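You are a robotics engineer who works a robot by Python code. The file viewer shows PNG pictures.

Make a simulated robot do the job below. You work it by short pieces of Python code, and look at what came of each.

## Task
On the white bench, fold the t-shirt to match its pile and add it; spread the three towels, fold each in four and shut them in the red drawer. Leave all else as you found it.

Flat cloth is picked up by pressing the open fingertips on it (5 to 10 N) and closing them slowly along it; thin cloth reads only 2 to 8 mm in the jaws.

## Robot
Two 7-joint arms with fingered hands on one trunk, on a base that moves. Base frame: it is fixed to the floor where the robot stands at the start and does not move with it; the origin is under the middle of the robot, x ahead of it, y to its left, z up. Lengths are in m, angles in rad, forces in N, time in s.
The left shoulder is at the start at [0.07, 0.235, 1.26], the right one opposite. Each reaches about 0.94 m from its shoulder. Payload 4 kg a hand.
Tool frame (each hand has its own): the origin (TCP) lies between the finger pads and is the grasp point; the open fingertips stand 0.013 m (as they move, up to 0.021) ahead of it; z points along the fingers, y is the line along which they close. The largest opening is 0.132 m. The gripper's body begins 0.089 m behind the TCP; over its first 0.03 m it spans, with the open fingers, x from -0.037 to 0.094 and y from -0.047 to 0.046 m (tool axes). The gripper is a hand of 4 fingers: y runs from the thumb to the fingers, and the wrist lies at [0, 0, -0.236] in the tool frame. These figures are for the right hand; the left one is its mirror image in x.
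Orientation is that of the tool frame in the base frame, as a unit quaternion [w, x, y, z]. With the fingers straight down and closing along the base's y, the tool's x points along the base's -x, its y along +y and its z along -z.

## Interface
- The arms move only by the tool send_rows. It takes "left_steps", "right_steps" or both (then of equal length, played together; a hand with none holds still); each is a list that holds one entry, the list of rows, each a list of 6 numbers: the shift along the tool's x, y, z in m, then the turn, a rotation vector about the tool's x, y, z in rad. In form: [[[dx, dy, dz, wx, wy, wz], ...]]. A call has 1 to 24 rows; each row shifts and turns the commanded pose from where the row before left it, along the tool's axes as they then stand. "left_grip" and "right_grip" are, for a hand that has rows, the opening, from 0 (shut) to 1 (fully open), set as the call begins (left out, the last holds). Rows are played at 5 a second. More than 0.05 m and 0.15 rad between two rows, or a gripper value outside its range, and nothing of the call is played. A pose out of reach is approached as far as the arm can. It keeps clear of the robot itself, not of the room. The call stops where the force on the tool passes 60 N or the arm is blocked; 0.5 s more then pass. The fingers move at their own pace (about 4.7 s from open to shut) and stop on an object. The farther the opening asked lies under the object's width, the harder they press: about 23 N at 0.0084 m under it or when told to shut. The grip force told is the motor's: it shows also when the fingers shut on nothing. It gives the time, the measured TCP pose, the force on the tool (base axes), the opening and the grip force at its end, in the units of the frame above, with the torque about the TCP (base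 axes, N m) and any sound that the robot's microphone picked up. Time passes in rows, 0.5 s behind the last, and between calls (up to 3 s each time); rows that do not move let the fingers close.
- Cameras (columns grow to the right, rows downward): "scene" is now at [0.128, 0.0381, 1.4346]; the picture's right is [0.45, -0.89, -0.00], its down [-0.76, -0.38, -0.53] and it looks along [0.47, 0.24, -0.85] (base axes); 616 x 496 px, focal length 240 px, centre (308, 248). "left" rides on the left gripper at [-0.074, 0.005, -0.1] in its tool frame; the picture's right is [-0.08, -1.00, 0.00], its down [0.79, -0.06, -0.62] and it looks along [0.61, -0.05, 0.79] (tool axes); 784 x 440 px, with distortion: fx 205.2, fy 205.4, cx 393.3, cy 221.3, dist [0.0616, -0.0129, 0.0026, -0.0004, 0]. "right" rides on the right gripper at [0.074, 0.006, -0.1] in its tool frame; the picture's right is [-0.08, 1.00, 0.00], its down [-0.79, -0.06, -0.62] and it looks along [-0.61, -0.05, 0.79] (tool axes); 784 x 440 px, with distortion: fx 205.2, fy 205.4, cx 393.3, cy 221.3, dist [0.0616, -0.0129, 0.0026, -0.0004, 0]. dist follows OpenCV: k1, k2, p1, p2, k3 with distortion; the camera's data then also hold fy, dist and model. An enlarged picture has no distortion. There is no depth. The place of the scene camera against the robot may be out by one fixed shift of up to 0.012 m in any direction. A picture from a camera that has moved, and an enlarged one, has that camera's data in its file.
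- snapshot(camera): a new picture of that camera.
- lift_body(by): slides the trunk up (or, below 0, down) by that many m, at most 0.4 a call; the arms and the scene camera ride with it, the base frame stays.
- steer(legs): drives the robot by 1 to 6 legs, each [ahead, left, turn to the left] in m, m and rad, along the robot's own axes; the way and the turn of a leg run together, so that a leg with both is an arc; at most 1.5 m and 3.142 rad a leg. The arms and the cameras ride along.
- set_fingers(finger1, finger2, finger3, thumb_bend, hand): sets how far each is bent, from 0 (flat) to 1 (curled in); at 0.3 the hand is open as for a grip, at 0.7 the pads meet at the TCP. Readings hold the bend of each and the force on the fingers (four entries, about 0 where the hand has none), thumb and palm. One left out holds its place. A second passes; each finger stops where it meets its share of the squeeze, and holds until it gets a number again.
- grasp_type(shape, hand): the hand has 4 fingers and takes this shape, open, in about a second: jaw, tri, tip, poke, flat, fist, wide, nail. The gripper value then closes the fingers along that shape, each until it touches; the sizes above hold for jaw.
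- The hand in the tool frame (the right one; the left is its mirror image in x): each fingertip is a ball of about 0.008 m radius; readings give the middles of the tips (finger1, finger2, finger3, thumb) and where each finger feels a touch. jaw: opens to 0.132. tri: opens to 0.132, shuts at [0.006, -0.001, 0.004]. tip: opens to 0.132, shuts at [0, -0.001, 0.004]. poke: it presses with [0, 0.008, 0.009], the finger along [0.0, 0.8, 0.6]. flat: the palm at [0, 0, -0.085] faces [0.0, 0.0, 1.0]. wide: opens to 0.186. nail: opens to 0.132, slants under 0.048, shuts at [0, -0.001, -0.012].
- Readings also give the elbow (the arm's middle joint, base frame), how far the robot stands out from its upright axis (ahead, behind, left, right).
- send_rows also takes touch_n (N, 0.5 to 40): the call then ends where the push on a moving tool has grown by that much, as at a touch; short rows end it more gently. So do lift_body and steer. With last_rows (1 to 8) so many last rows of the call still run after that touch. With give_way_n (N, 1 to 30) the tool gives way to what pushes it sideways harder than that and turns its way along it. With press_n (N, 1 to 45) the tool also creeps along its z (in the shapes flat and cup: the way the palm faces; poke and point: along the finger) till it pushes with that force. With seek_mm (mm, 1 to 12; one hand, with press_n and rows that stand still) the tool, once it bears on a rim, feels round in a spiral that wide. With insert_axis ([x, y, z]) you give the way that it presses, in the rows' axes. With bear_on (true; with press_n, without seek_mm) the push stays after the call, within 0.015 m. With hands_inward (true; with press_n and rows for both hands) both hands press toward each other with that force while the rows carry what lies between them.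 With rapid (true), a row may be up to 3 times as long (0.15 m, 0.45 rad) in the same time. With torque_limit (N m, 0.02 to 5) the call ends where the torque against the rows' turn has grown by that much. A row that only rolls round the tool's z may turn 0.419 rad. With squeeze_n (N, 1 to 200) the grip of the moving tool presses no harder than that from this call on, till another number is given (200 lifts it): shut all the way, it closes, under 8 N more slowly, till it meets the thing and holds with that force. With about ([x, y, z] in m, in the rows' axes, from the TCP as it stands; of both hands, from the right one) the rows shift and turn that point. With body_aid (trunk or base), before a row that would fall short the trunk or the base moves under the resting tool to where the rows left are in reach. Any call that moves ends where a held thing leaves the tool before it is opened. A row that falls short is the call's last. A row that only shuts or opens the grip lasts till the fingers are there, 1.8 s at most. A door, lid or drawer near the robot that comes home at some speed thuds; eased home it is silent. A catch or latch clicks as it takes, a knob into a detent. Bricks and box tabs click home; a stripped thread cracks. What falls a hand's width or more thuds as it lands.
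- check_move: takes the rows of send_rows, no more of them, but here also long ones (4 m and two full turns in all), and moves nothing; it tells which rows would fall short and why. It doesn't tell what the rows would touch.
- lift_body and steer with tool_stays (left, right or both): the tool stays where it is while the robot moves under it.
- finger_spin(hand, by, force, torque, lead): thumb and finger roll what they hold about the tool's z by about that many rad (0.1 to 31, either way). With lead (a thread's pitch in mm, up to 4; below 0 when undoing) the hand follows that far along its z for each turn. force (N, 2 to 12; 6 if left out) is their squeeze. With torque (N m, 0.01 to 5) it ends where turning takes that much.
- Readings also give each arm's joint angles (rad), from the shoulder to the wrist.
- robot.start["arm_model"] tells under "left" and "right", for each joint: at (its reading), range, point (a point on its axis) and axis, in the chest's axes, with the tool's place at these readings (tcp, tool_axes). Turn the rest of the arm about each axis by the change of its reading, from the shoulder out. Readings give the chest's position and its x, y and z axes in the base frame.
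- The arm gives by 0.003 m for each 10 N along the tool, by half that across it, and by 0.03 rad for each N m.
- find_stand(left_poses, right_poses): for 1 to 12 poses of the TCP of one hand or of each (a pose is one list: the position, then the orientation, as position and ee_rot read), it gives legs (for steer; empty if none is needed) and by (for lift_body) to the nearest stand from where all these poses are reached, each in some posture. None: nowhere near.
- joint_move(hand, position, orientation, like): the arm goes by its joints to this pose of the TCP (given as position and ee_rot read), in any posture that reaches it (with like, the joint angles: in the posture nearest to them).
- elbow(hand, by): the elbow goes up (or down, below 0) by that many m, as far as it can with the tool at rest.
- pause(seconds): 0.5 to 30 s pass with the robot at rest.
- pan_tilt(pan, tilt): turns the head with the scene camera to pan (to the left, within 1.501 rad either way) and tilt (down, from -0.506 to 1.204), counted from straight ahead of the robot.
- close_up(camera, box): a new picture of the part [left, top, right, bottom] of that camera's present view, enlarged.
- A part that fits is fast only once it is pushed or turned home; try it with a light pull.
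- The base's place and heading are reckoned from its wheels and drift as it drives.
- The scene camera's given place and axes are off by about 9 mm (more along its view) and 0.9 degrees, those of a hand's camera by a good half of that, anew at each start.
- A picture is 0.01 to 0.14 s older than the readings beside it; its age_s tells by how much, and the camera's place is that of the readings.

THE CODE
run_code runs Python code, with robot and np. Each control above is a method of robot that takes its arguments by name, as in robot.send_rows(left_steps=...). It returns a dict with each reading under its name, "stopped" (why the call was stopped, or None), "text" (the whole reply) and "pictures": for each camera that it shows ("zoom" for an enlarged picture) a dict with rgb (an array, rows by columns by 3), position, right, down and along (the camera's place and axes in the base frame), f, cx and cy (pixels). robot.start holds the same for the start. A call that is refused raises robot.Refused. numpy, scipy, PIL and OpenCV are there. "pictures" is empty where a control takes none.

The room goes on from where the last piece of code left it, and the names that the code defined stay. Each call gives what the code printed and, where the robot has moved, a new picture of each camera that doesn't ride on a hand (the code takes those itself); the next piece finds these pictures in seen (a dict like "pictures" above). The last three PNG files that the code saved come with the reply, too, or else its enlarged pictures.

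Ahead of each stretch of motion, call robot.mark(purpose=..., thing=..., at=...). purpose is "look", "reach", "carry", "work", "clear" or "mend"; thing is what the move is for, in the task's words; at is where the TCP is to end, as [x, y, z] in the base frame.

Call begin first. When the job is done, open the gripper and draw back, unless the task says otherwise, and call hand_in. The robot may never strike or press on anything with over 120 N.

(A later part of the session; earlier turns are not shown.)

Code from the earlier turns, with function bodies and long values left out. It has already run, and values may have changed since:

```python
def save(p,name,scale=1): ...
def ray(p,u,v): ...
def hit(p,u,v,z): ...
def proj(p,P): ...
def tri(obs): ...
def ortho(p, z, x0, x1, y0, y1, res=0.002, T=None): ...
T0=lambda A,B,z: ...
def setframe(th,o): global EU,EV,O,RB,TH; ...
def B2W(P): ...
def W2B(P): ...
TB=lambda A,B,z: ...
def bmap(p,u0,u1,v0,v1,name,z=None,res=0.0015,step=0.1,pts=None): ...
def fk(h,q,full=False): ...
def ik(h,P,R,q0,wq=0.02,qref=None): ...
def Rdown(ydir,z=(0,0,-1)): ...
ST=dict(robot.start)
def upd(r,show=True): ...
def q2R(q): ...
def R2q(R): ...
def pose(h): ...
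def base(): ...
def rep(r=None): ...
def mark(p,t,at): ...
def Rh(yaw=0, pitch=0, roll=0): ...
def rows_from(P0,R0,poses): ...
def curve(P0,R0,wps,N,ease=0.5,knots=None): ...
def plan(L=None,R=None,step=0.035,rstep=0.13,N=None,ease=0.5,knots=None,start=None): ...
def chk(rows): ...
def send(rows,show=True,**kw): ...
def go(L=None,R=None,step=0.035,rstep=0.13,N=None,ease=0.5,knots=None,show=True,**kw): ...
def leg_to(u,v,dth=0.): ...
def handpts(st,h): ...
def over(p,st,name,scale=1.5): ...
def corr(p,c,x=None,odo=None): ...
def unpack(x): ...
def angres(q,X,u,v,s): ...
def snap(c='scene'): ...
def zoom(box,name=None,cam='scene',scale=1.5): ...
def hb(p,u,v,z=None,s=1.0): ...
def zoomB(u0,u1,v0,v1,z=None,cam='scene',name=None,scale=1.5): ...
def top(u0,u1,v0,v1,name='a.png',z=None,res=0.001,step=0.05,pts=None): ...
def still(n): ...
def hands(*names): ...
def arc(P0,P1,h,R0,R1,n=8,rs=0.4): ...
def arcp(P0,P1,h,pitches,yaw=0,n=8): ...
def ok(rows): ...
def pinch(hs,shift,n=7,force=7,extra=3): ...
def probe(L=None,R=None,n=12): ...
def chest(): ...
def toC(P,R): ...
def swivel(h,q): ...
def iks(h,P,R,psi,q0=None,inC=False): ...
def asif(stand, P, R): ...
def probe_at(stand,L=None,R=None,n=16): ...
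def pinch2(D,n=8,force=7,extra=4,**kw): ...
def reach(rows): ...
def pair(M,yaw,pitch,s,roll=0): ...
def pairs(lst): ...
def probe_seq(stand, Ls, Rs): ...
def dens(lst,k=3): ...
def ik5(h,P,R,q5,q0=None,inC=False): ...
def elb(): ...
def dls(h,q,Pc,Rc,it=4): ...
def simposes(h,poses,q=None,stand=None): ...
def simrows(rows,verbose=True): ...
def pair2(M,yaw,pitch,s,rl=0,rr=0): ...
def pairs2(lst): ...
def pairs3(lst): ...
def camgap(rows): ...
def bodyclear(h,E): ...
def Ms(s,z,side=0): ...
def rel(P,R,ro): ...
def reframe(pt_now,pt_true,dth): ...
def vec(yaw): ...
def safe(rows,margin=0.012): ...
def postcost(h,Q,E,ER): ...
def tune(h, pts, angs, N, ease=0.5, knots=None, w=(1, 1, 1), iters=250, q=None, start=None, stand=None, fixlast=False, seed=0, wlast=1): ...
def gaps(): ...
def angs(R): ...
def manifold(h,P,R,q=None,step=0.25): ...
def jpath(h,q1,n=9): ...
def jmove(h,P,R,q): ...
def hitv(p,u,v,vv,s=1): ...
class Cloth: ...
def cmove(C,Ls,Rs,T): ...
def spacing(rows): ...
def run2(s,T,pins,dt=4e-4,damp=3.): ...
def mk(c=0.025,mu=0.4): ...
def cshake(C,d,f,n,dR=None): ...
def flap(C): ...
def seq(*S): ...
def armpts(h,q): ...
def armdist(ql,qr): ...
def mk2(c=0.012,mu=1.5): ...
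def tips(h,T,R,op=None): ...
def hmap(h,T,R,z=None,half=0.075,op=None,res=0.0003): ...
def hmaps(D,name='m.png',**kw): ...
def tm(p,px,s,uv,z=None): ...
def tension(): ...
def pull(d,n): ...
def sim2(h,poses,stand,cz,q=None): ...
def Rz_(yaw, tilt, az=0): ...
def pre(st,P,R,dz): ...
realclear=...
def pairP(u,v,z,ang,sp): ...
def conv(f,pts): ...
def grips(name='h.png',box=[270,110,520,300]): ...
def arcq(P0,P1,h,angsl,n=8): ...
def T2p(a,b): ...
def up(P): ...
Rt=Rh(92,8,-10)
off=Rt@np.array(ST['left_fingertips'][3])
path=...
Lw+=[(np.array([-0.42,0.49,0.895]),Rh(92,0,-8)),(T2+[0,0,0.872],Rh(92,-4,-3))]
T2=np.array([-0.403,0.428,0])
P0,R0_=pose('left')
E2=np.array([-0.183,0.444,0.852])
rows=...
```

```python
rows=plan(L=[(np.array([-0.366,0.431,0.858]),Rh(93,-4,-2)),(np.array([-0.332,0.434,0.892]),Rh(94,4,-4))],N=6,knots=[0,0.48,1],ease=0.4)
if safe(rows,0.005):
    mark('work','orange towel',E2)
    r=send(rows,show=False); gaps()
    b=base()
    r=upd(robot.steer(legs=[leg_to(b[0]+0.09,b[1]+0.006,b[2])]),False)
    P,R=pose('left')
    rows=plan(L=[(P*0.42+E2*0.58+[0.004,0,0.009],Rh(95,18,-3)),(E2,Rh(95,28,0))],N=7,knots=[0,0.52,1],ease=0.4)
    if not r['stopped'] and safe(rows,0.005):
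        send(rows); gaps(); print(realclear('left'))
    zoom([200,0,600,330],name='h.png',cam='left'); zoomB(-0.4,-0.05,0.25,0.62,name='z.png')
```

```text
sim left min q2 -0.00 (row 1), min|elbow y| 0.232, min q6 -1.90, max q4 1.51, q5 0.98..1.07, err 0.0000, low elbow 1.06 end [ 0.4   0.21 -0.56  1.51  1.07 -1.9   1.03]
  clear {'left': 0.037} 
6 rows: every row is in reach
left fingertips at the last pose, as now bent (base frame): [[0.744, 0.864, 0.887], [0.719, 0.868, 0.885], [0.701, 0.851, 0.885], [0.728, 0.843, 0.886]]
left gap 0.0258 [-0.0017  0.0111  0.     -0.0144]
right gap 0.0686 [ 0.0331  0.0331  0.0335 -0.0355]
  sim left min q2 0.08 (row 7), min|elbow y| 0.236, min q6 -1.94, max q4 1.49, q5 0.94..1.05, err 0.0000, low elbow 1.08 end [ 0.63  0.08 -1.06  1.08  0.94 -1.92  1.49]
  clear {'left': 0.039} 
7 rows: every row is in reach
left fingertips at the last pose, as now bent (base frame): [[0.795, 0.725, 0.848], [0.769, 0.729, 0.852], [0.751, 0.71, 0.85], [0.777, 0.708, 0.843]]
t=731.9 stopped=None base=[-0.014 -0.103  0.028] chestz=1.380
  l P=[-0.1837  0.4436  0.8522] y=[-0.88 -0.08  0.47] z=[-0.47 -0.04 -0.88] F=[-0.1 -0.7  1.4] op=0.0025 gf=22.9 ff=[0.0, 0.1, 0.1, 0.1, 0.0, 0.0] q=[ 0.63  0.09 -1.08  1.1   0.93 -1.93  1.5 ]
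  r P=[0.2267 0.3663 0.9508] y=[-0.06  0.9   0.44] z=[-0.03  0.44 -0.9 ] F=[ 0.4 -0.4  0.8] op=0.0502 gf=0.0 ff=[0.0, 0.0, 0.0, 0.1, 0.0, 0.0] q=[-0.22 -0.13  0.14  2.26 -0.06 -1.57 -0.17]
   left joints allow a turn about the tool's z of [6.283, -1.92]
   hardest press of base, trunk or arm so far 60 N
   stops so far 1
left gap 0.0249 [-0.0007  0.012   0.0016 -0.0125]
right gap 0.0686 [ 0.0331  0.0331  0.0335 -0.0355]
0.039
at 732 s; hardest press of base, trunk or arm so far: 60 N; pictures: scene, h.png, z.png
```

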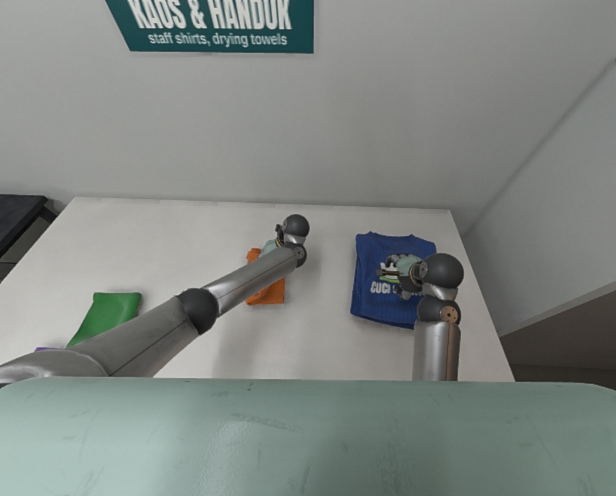

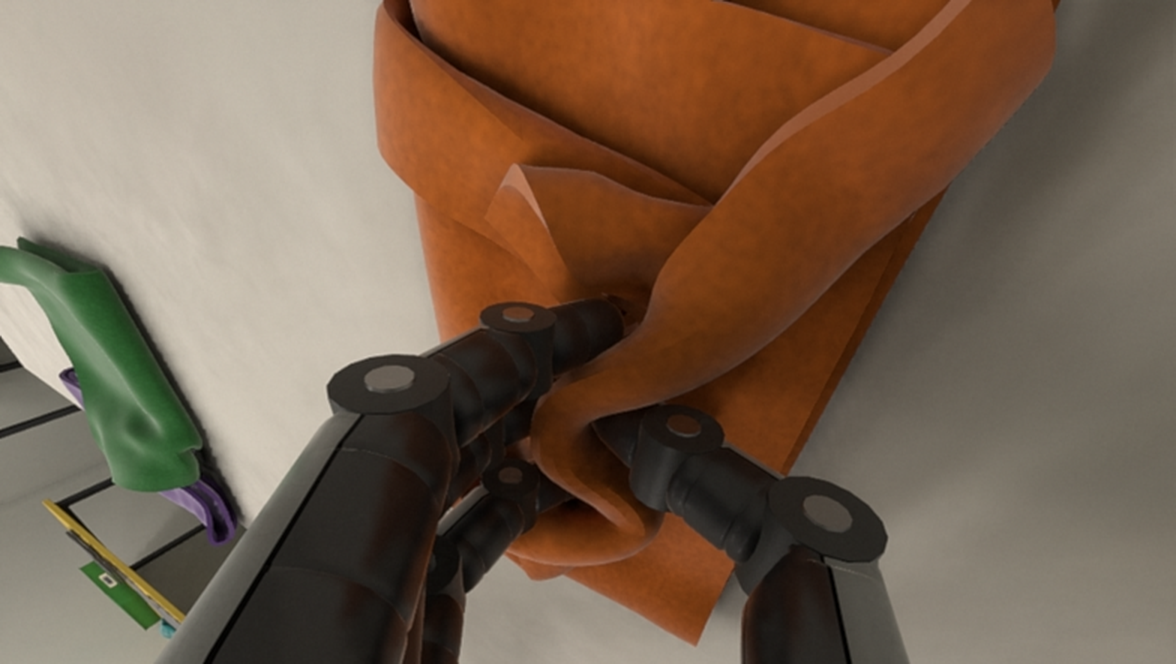

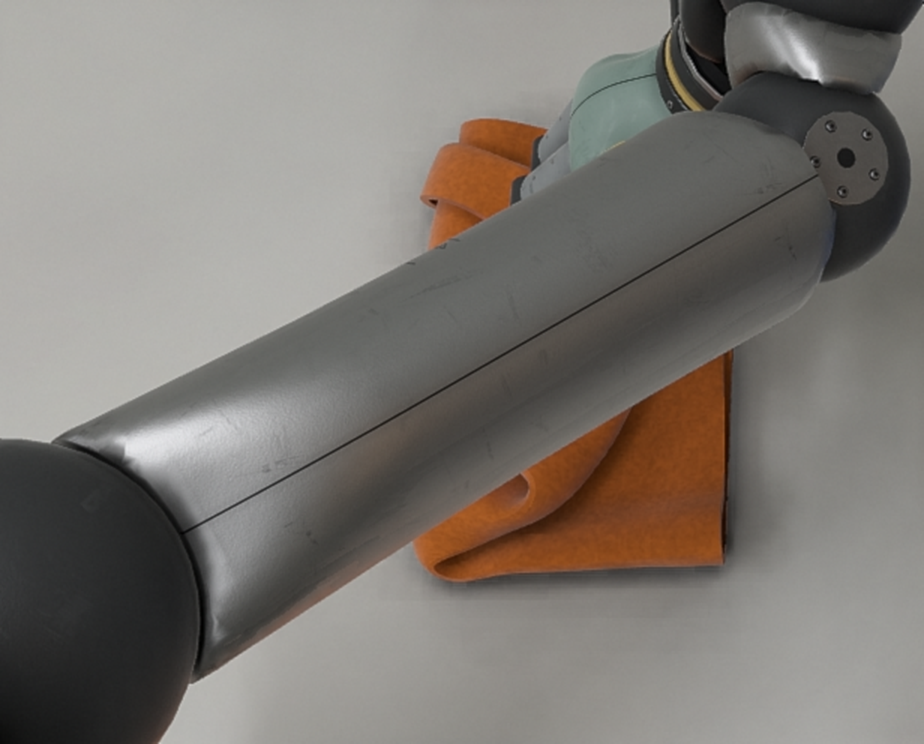

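```python
PL,RL=pose('left')
Lw=[(PL+[0.018,0.002,0.001],Rh(96,18,0)),(PL+[0.073,0.006,-0.006],Rh(96,8,-2)),(PL+[0.085,0.007,0.028],Rh(96,6,-6)),(np.array([-0.15,0.44,0.925]),Rh(94,2,-12)),(np.array([-0.235,0.40,0.935]),Rh(92,-2,-12))]
rows=plan(L=Lw,N=20,knots=[0,0.27,0.5,0.63,0.8,1],ease=0.2)
if safe(rows,0.005):
    mark('clear','orange towel',Lw[-1][0])
    send(rows,left_grip=0.45); print(realclear('left'))
    pl=zoom([200,0,600,330],name='h.png',cam='left'); ps_=zoomB(-0.4,-0.05,0.25,0.62,name='z.png')
    bmap(pl,-0.35,-0.07,0.28,0.58,'m.png',0.83,0.0004,0.02)
```

```text
sim left min q2 -0.06 (row 10), min|elbow y| 0.195, min q6 -1.92, max q4 1.89, q5 0.94..1.12, err 0.0000, low elbow 1.06 end [ 0.24  0.31 -0.53  1.89  1.12 -1.92  1.04]
  clear {'left': 0.017} 
20 rows: every row is in reach
left fingertips at the last pose, as now bent (base frame): [[0.74, 0.761, 0.936], [0.715, 0.767, 0.929], [0.697, 0.749, 0.926], [0.722, 0.744, 0.934]]
t=736.5 stopped=None base=[-0.014 -0.103  0.028] chestz=1.380
  l P=[-0.2361  0.4008  0.9349] y=[-1.   -0.04 -0.04] z=[ 0.03  0.21 -0.98] F=[ 0.1 -0.3  1.6] op=0.0593 gf=0.0 ff=[0.1, 0.1, 0.1, 0.0, 0.0, 0.0] q=[ 0.23  0.31 -0.52  1.9   1.11 -1.92  1.04]
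  r P=[0.2263 0.3667 0.9508] y=[-0.06  0.9   0.44] z=[-0.03  0.44 -0.9 ] F=[ 0.6 -0.4  0.6] op=0.0502 gf=0.0 ff=[0.0, 0.0, 0.0, 0.0, 0.1, 0.0] q=[-0.22 -0.13  0.14  2.26 -0.06 -1.57 -0.17]
   left joints allow a turn about the tool's z of [4.712, -2.094]
   hardest press of base, trunk or arm so far 60 N
   stops so far 1
0.039
at 737 s; hardest press of base, trunk or arm so far: 60 N; pictures: scene, h.png, z.png, m.png
```

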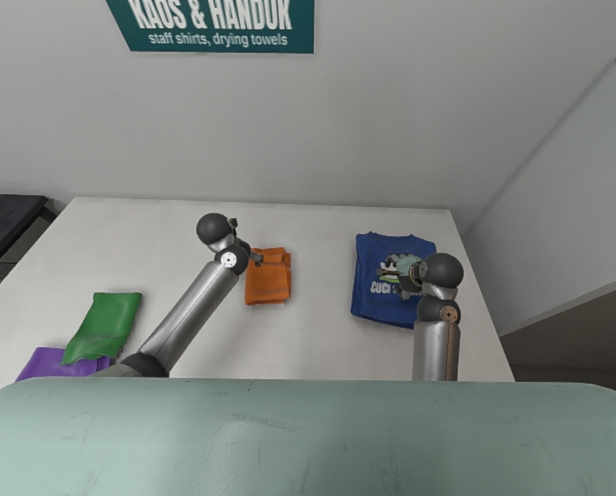

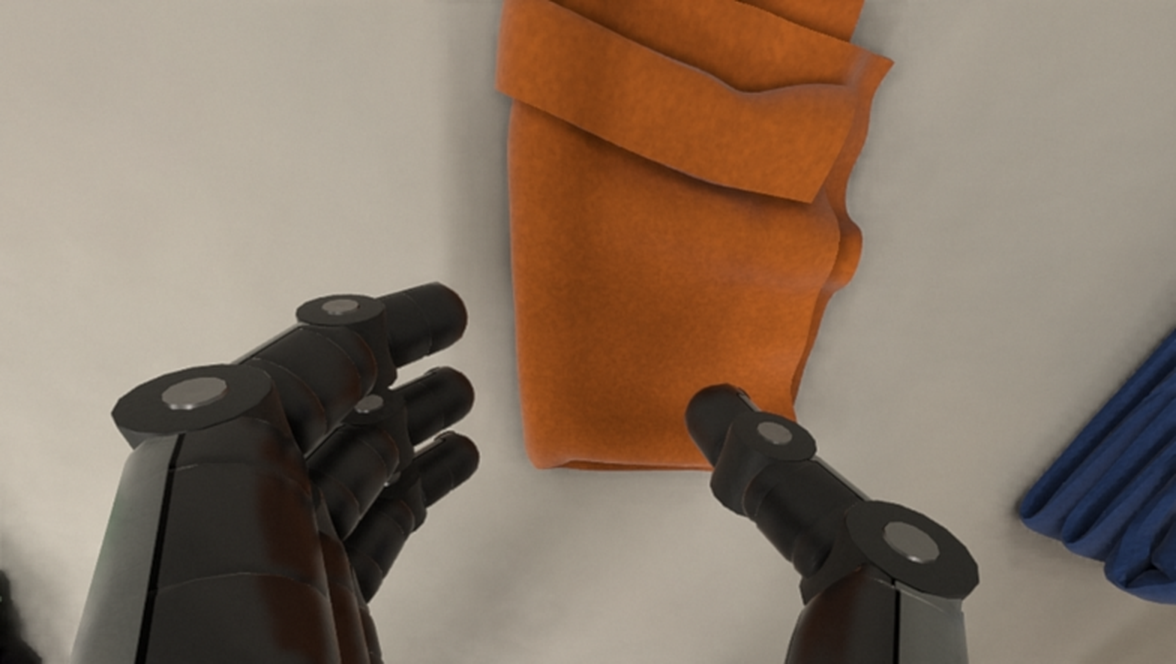

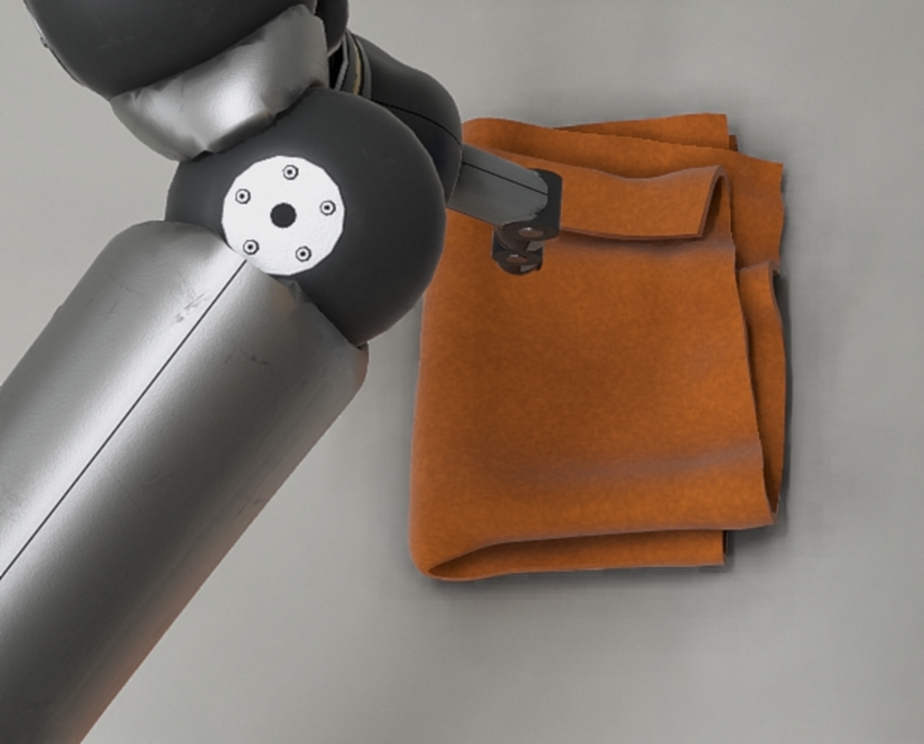

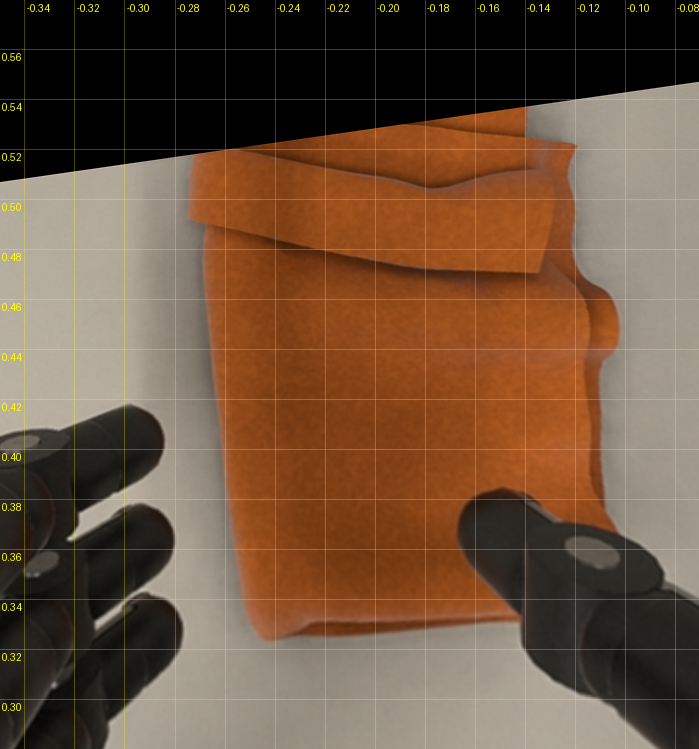

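```python
print('hem corner',T2p((812,203),(702,237))); print('crease',T2p((857,86),(722,165))); print('l3 corner',T2p((893,63),(783,163)))
print('spine near',T2p((540,468),(430,578)))
for z in(0.835,0.845): print(hb(pl,640,160,z,1.5),hb(pl,720,187,z,1.5),hb(ps_,620,233,z,1.5))
```

```text
hem corner (array([-0.1377,  0.4688,  0.8348]), array([0.0017, 0.0017]))
crease (array([-0.1331,  0.5103,  0.832 ]), array([0.0018, 0.0018]))
l3 corner (array([-0.1074,  0.5273,  0.809 ]), array([0.0016, 0.0016]))
spine near (array([-0.2409,  0.3114,  0.8074]), array([0.0007, 0.0007]))
[-0.2145  0.476   0.835 ] [-0.1787  0.4709  0.835 ] [-0.1762  0.4677  0.835 ]
[-0.2161  0.4745  0.845 ] [-0.1821  0.4698  0.845 ] [-0.1741  0.4618  0.845 ]
at 737 s; hardest press of base, trunk or arm so far: 60 N; pictures: none, as the robot has not moved
```

```python
Rt=Rh(92,12,-8); off=Rt@np.array(ST['left_fingertips'][3])
path=[(-0.160,0.425,0.872),(-0.158,0.449,0.838),(-0.158,0.468,0.836),(-0.158,0.488,0.848),(-0.157,0.510,0.859),(-0.155,0.535,0.851),(-0.153,0.566,0.838),(-0.155,0.574,0.872)]
Lw=[(np.array(p_)-off,Rt) for p_ in path]
T3=np.array([-0.239,0.43,0])
Lw+=[(np.array([-0.22,0.51,0.91]),Rh(93,0,-8)),(T3+[0,0,0.89],Rh(95,-10,-5))]
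rows=plan(L=Lw,N=28,knots=[0,0.15,0.26,0.33,0.40,0.47,0.54,0.62,0.71,0.86,1],ease=0.15); print(len(rows['left']))
if safe(rows):
    mark('mend','orange towel',Lw[6][0])
    send(rows)
    pl=zoom([260,0,620,310],name='h.png',cam='left'); hmaps({'left':(T3+[0,0,0.825],Rh(95,-13))},half=0.13,z=0.812)
    ps_=zoomB(-0.4,-0.05,0.25,0.62,name='z.png')
```

```text
28
  sim left min q2 -0.13 (row 17), min|elbow y| 0.178, min q6 -1.90, max q4 1.83, q5 0.71..1.09, err 0.0000, low elbow 1.05 end [ 0.26  0.02 -0.14  1.61  0.88 -1.84  0.92]
  clear {'left': 0.015} 
only first 24 of 28
28 rows: every row is in reach
left fingertips at the last pose, as now bent (base frame): [[0.831, 0.813, 0.907], [0.81, 0.805, 0.904], [0.788, 0.798, 0.901], [0.835, 0.732, 0.906]]
t=743.0 stopped=None base=[-0.014 -0.103  0.028] chestz=1.380
  l P=[-0.2389  0.4299  0.8897] y=[-0.98 -0.09 -0.17] z=[ 0.16  0.1  -0.98] F=[-0.  -0.4  1.7] op=0.0592 gf=0.1 ff=[0.1, 0.0, 0.0, 0.0, 0.0, 0.0] q=[ 0.25  0.02 -0.15  1.63  0.87 -1.84  0.94]
  r P=[0.2263 0.3663 0.951 ] y=[-0.07  0.89  0.44] z=[-0.03  0.44 -0.9 ] F=[ 0.9 -0.7  0.6] op=0.0502 gf=0.0 ff=[0.0, 0.1, 0.0, 0.0, 0.0, 0.1] q=[-0.22 -0.13  0.14  2.26 -0.06 -1.57 -0.17]
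   left joints allow a turn about the tool's z of [2.443, -2.269]
   hardest press of base, trunk or arm so far 60 N
   stops so far 1
at 743 s; hardest press of base, trunk or arm so far: 60 N; pictures: scene, h.png, m.png, z.png
```

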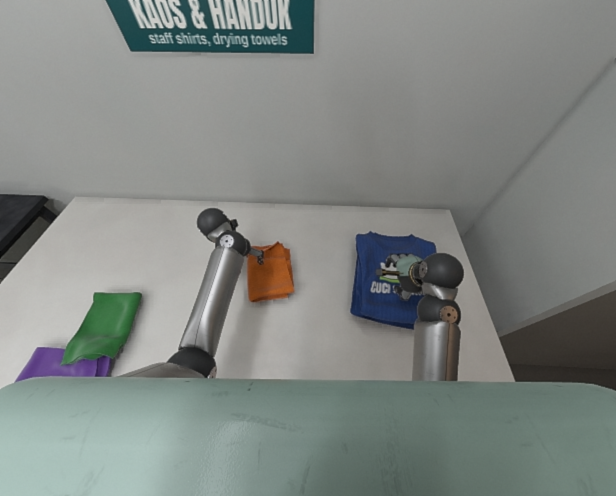

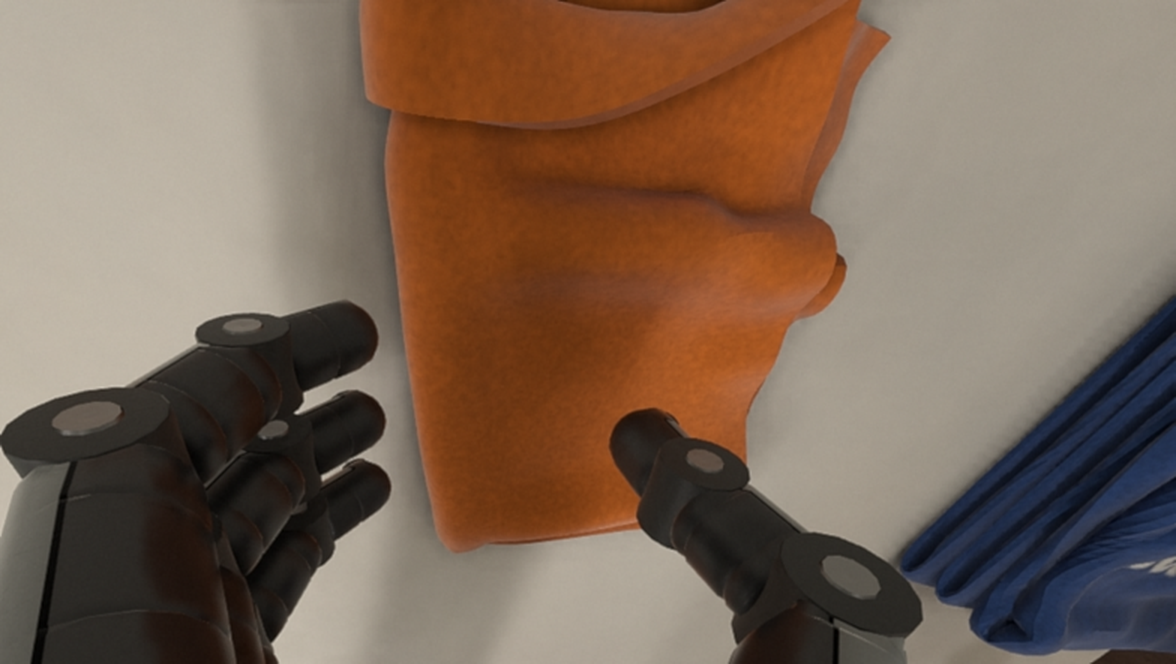

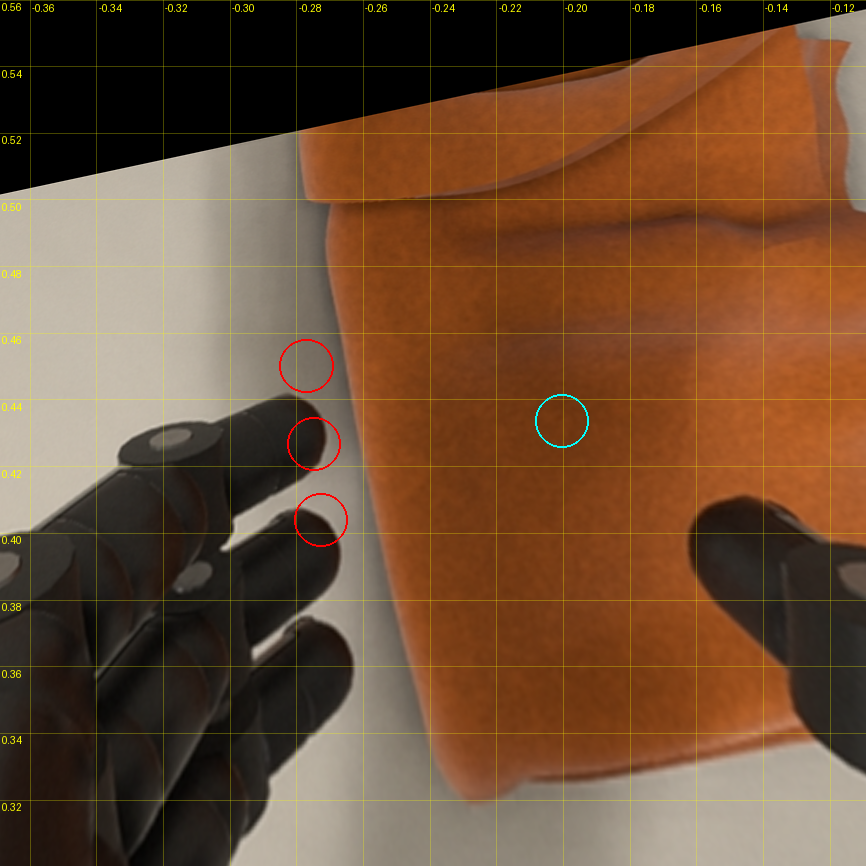

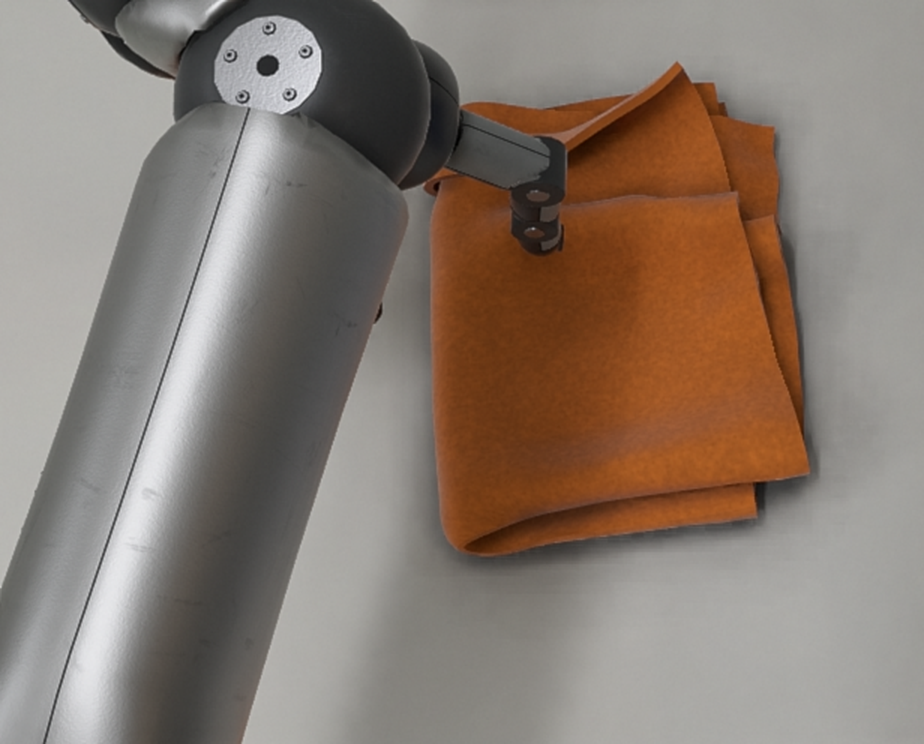

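```python
save(snap('scene'),'a.png',1.6)
save(snap('left'),'b.png',1.3)
```

```text
at 743 s; hardest press of base, trunk or arm so far: 60 N; pictures: a.png, b.png
```

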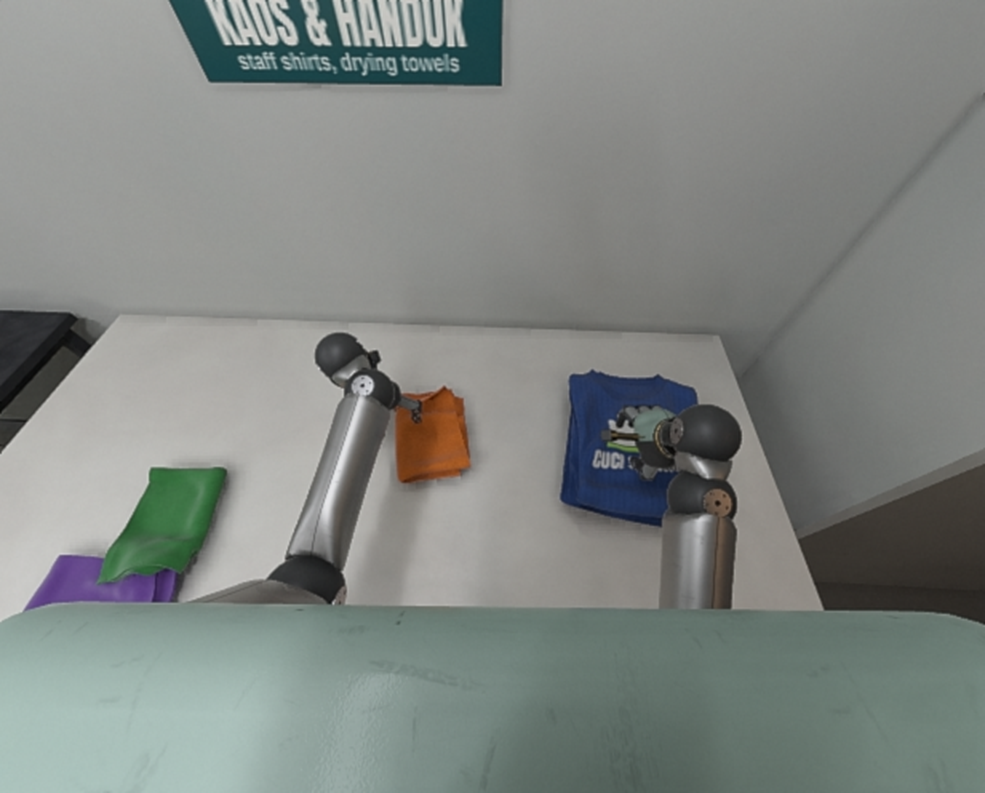

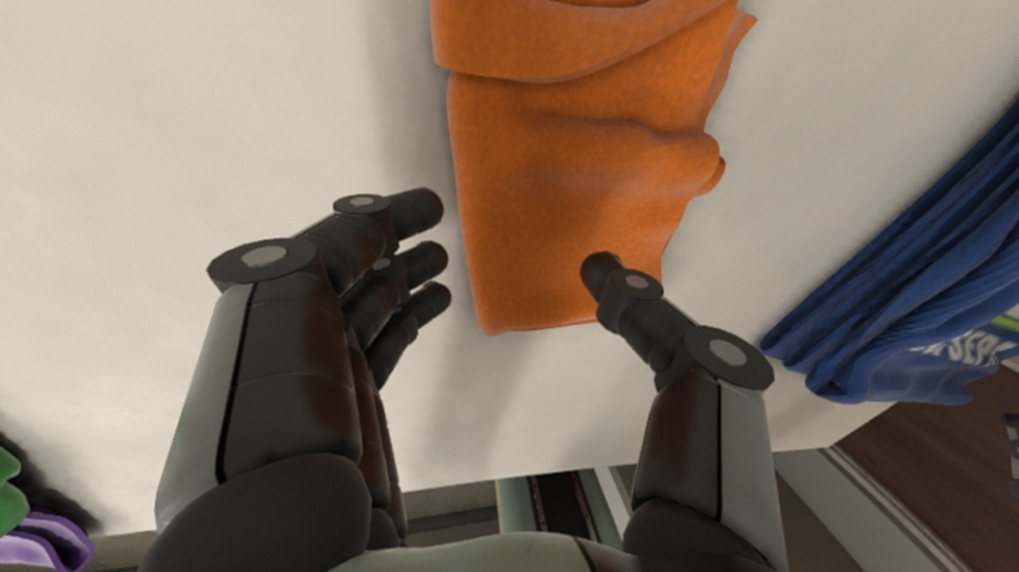

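```python
pl=zoom([280,0,640,300],'a.png',cam='left',scale=1.5)
ps_=zoomB(-0.33,-0.03,0.28,0.62,name='b.png')
bmap(ps_,-0.33,-0.03,0.28,0.62,'c.png',z=0.815,res=0.0005,step=0.05)
rep()
```

```text
t=743.0 stopped=None base=[-0.014 -0.103  0.028] chestz=1.380
  l P=[-0.2389  0.4299  0.8897] y=[-0.98 -0.09 -0.17] z=[ 0.16  0.1  -0.98] F=[-0.  -0.4  1.7] op=0.0592 gf=0.1 ff=[0.1, 0.0, 0.0, 0.0, 0.0, 0.0] q=[ 0.25  0.02 -0.15  1.63  0.87 -1.84  0.94]
  r P=[0.2263 0.3663 0.951 ] y=[-0.07  0.89  0.44] z=[-0.03  0.44 -0.9 ] F=[ 0.9 -0.7  0.6] op=0.0502 gf=0.0 ff=[0.0, 0.1, 0.0, 0.0, 0.0, 0.1] q=[-0.22 -0.13  0.14  2.26 -0.06 -1.57 -0.17]
at 743 s; hardest press of base, trunk or arm so far: 60 N; pictures: a.png, b.png, c.png
```

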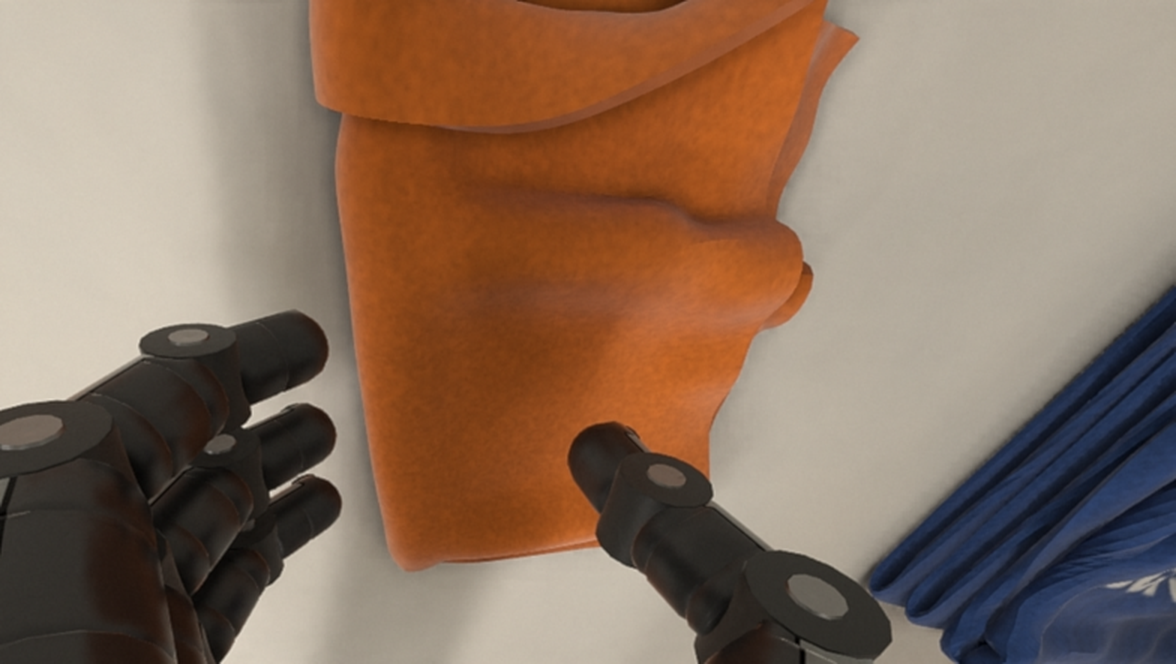

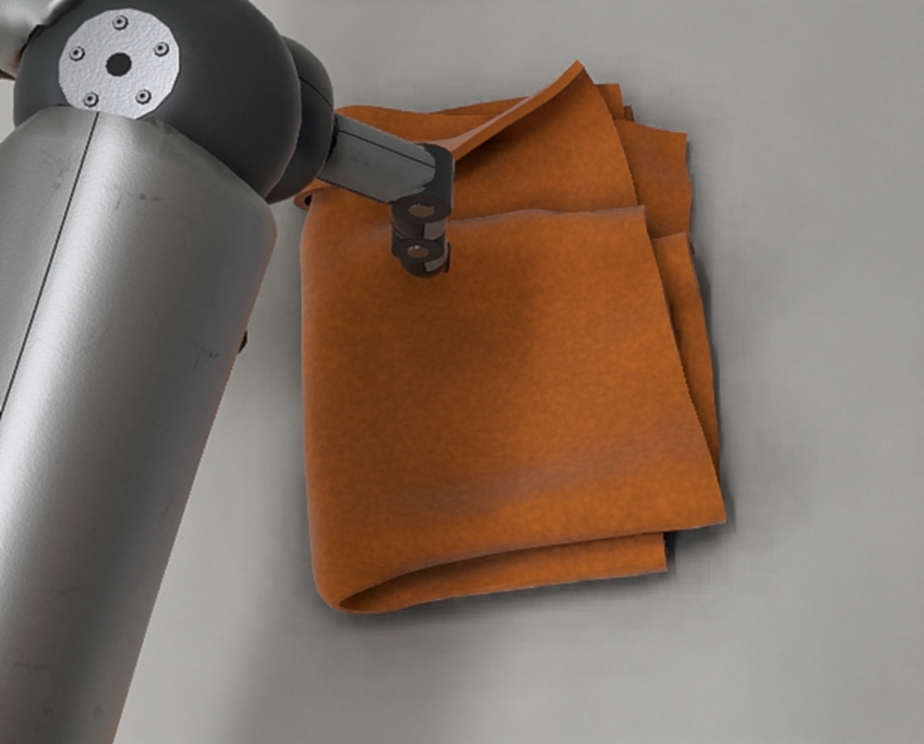

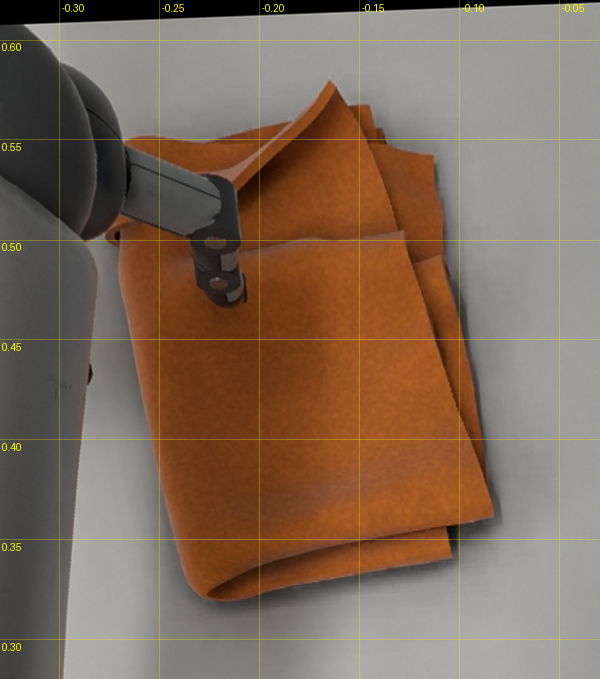

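```python
T=np.array([-0.241,0.435,0.830]); R=Rh(99,-13,0)
hmaps({'left':(T,R)},half=0.09,z=0.81,op=0.055,res=0.0003)
print(tips('left',T,R,0.055).round(3))
rows=plan(L=[(T,R)],N=5); print(safe(rows,0.012)); print(realclear('left'),realclear('right'))
```

```text
[[-0.278  0.453  0.817]
 [-0.274  0.43   0.816]
 [-0.27   0.407  0.817]
 [-0.205  0.441  0.834]]
  sim left min q2 -0.11 (row 5), min|elbow y| 0.197, min q6 -1.82, max q4 1.58, q5 0.84..0.86, err 0.0000, low elbow 1.05 end [ 0.31 -0.11  0.07  1.37  0.84 -1.7   0.83]
  clear {'left': 0.016} 
5 rows: every row is in reach
left fingertips at the last pose, as now bent (base frame): [[0.755, 0.812, 0.817], [0.734, 0.802, 0.817], [0.713, 0.792, 0.817], [0.766, 0.734, 0.835]]
True
0.039 0.017
at 743 s; hardest press of base, trunk or arm so far: 60 N; pictures: scene, m.png
```

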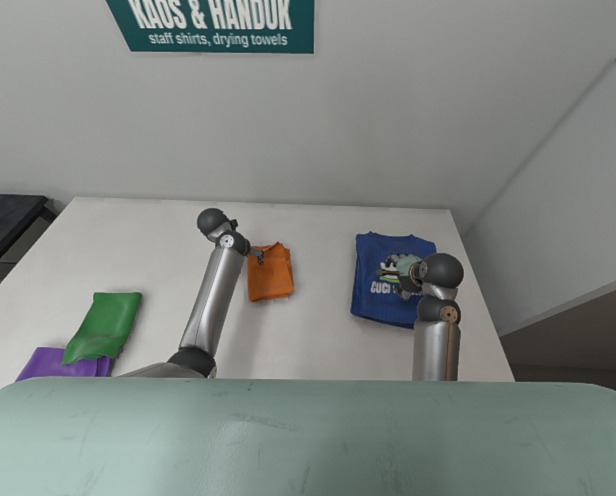

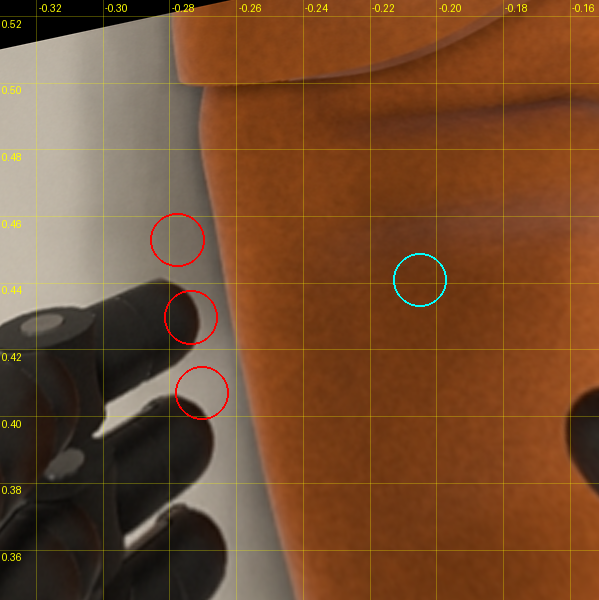

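```python
T=np.array([-0.240,0.437,0.829]); R=Rh(99,-12,0)
mark('reach','orange towel',T)
rows=plan(L=[(T,R)],N=5)
send(rows,left_grip=0.42)
r=send({'left':still(4)},press_n=6.5)
print(ST['left_finger forces'],realclear('left'))
hands('h.png')
```

```text
t=744.5 stopped=None base=[-0.014 -0.103  0.028] chestz=1.380
  l P=[-0.2394  0.437   0.8292] y=[-0.97 -0.15 -0.21] z=[ 0.21  0.03 -0.98] F=[-0.6 -0.5  1.2] op=0.0550 gf=0.0 ff=[0.0, 0.0, 0.0, 0.0, 0.0, 0.0] q=[ 0.3  -0.1   0.03  1.39  0.84 -1.7   0.86]
  r P=[0.2264 0.3664 0.9508] y=[-0.06  0.9   0.44] z=[-0.03  0.44 -0.9 ] F=[ 0.7 -0.5  0.6] op=0.0502 gf=0.0 ff=[0.0, 0.1, 0.0, 0.0, 0.1, 0.1] q=[-0.22 -0.13  0.14  2.26 -0.06 -1.57 -0.17]
   left joints allow a turn about the tool's z of [5.585, -2.618]
   hardest press of base, trunk or arm so far 60 N
   stops so far 1
t=745.5 stopped=None base=[-0.014 -0.103  0.028] chestz=1.380
  l P=[-0.2388  0.4369  0.8247] y=[-0.97 -0.15 -0.21] z=[ 0.2   0.04 -0.98] F=[-0.2  0.1  1.9] op=0.0550 gf=0.1 ff=[0.0, 0.0, 0.1, 0.1, 0.0, 0.0] q=[ 0.3  -0.11  0.04  1.37  0.83 -1.68  0.85]
  r P=[0.2264 0.3664 0.9509] y=[-0.06  0.9   0.44] z=[-0.03  0.44 -0.9 ] F=[ 0.8 -0.5  0.6] op=0.0502 gf=0.1 ff=[0.1, 0.1, 0.0, 0.0, 0.0, 0.0] q=[-0.22 -0.13  0.14  2.26 -0.06 -1.57 -0.17]
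   left_mean force [-0.4, 0.25, 1.55]
   right_mean force [-0.3, -0.87, 0.58]
   left joints allow a turn about the tool's z of [5.585, -2.618]
   hardest press of base, trunk or arm so far 60 N
   stops so far 1
[0.0, 0.0, 0.1, 0.1, 0.0, 0.0] 0.016
at 746 s; hardest press of base, trunk or arm so far: 60 N; pictures: scene, h.png
```

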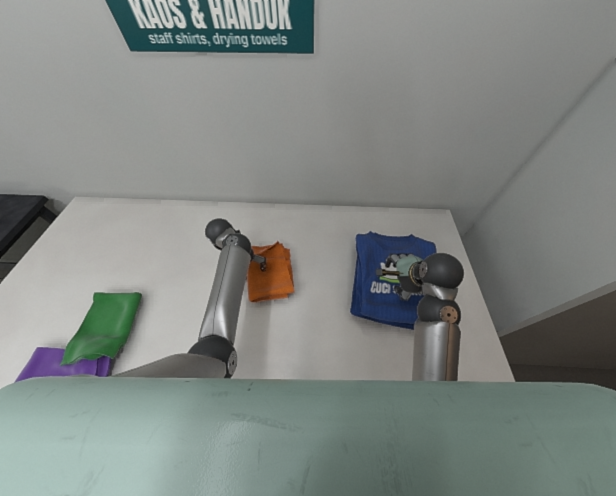

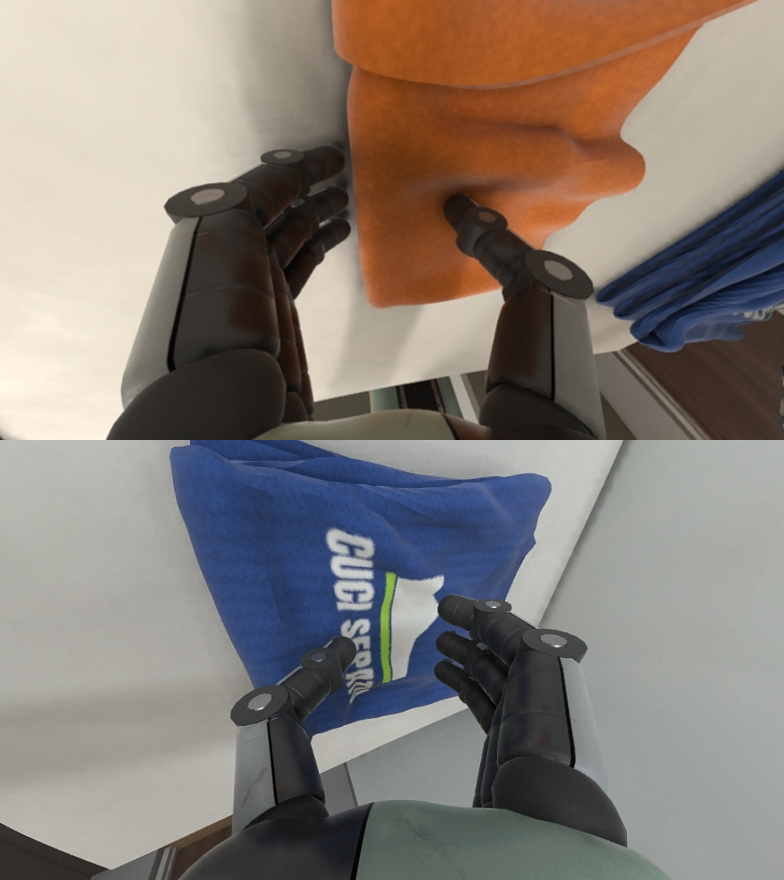

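```python
r=send({'left':still(4)},press_n=6.5,show=False)
print(pose('left')[0].round(4),ST['left_force'],ST['left_finger forces'],realclear('left'))
if ST['left_force'][2]>5:
    r=pinch2({'left':-vec(99)*0.022},n=7,force=6.5,extra=6)
    save(snap('left'),'b.png',1.3)
```

```text
[-0.2386  0.4375  0.8225] [-1.7, 0.0, 5.8] [0.6, 1.6, 1.3, 0.0, 0.1, 0.0] 0.015
t=749.8 stopped=None base=[-0.014 -0.103  0.028] chestz=1.380
  l P=[-0.2156  0.4418  0.8211] y=[-0.97 -0.15 -0.21] z=[ 0.21  0.04 -0.98] F=[ 0.2 -0.4  5.5] op=0.0114 gf=23.2 ff=[0.0, 0.0, 0.1, 0.0, 0.0, 0.0] q=[ 0.32 -0.15  0.02  1.35  0.84 -1.65  0.87]
  r P=[0.2266 0.3661 0.951 ] y=[-0.07  0.89  0.44] z=[-0.03  0.44 -0.9 ] F=[ 0.8 -0.5  0.5] op=0.0502 gf=0.0 ff=[0.0, 0.1, 0.0, 0.0, 0.0, 0.0] q=[-0.22 -0.13  0.14  2.26 -0.06 -1.57 -0.17]
   left_mean force [-1.17, 1.44, 5.71]
   right_mean force [-0.29, -0.87, 0.55]
   left joints allow a turn about the tool's z of [5.76, -2.618]
   hardest press of base, trunk or arm so far 60 N
   stops so far 1
left gap f2-thumb 0.0340 [ 0.0042  0.0101  0.0036 -0.0239]
at 750 s; hardest press of base, trunk or arm so far: 60 N; pictures: scene, b.png
```

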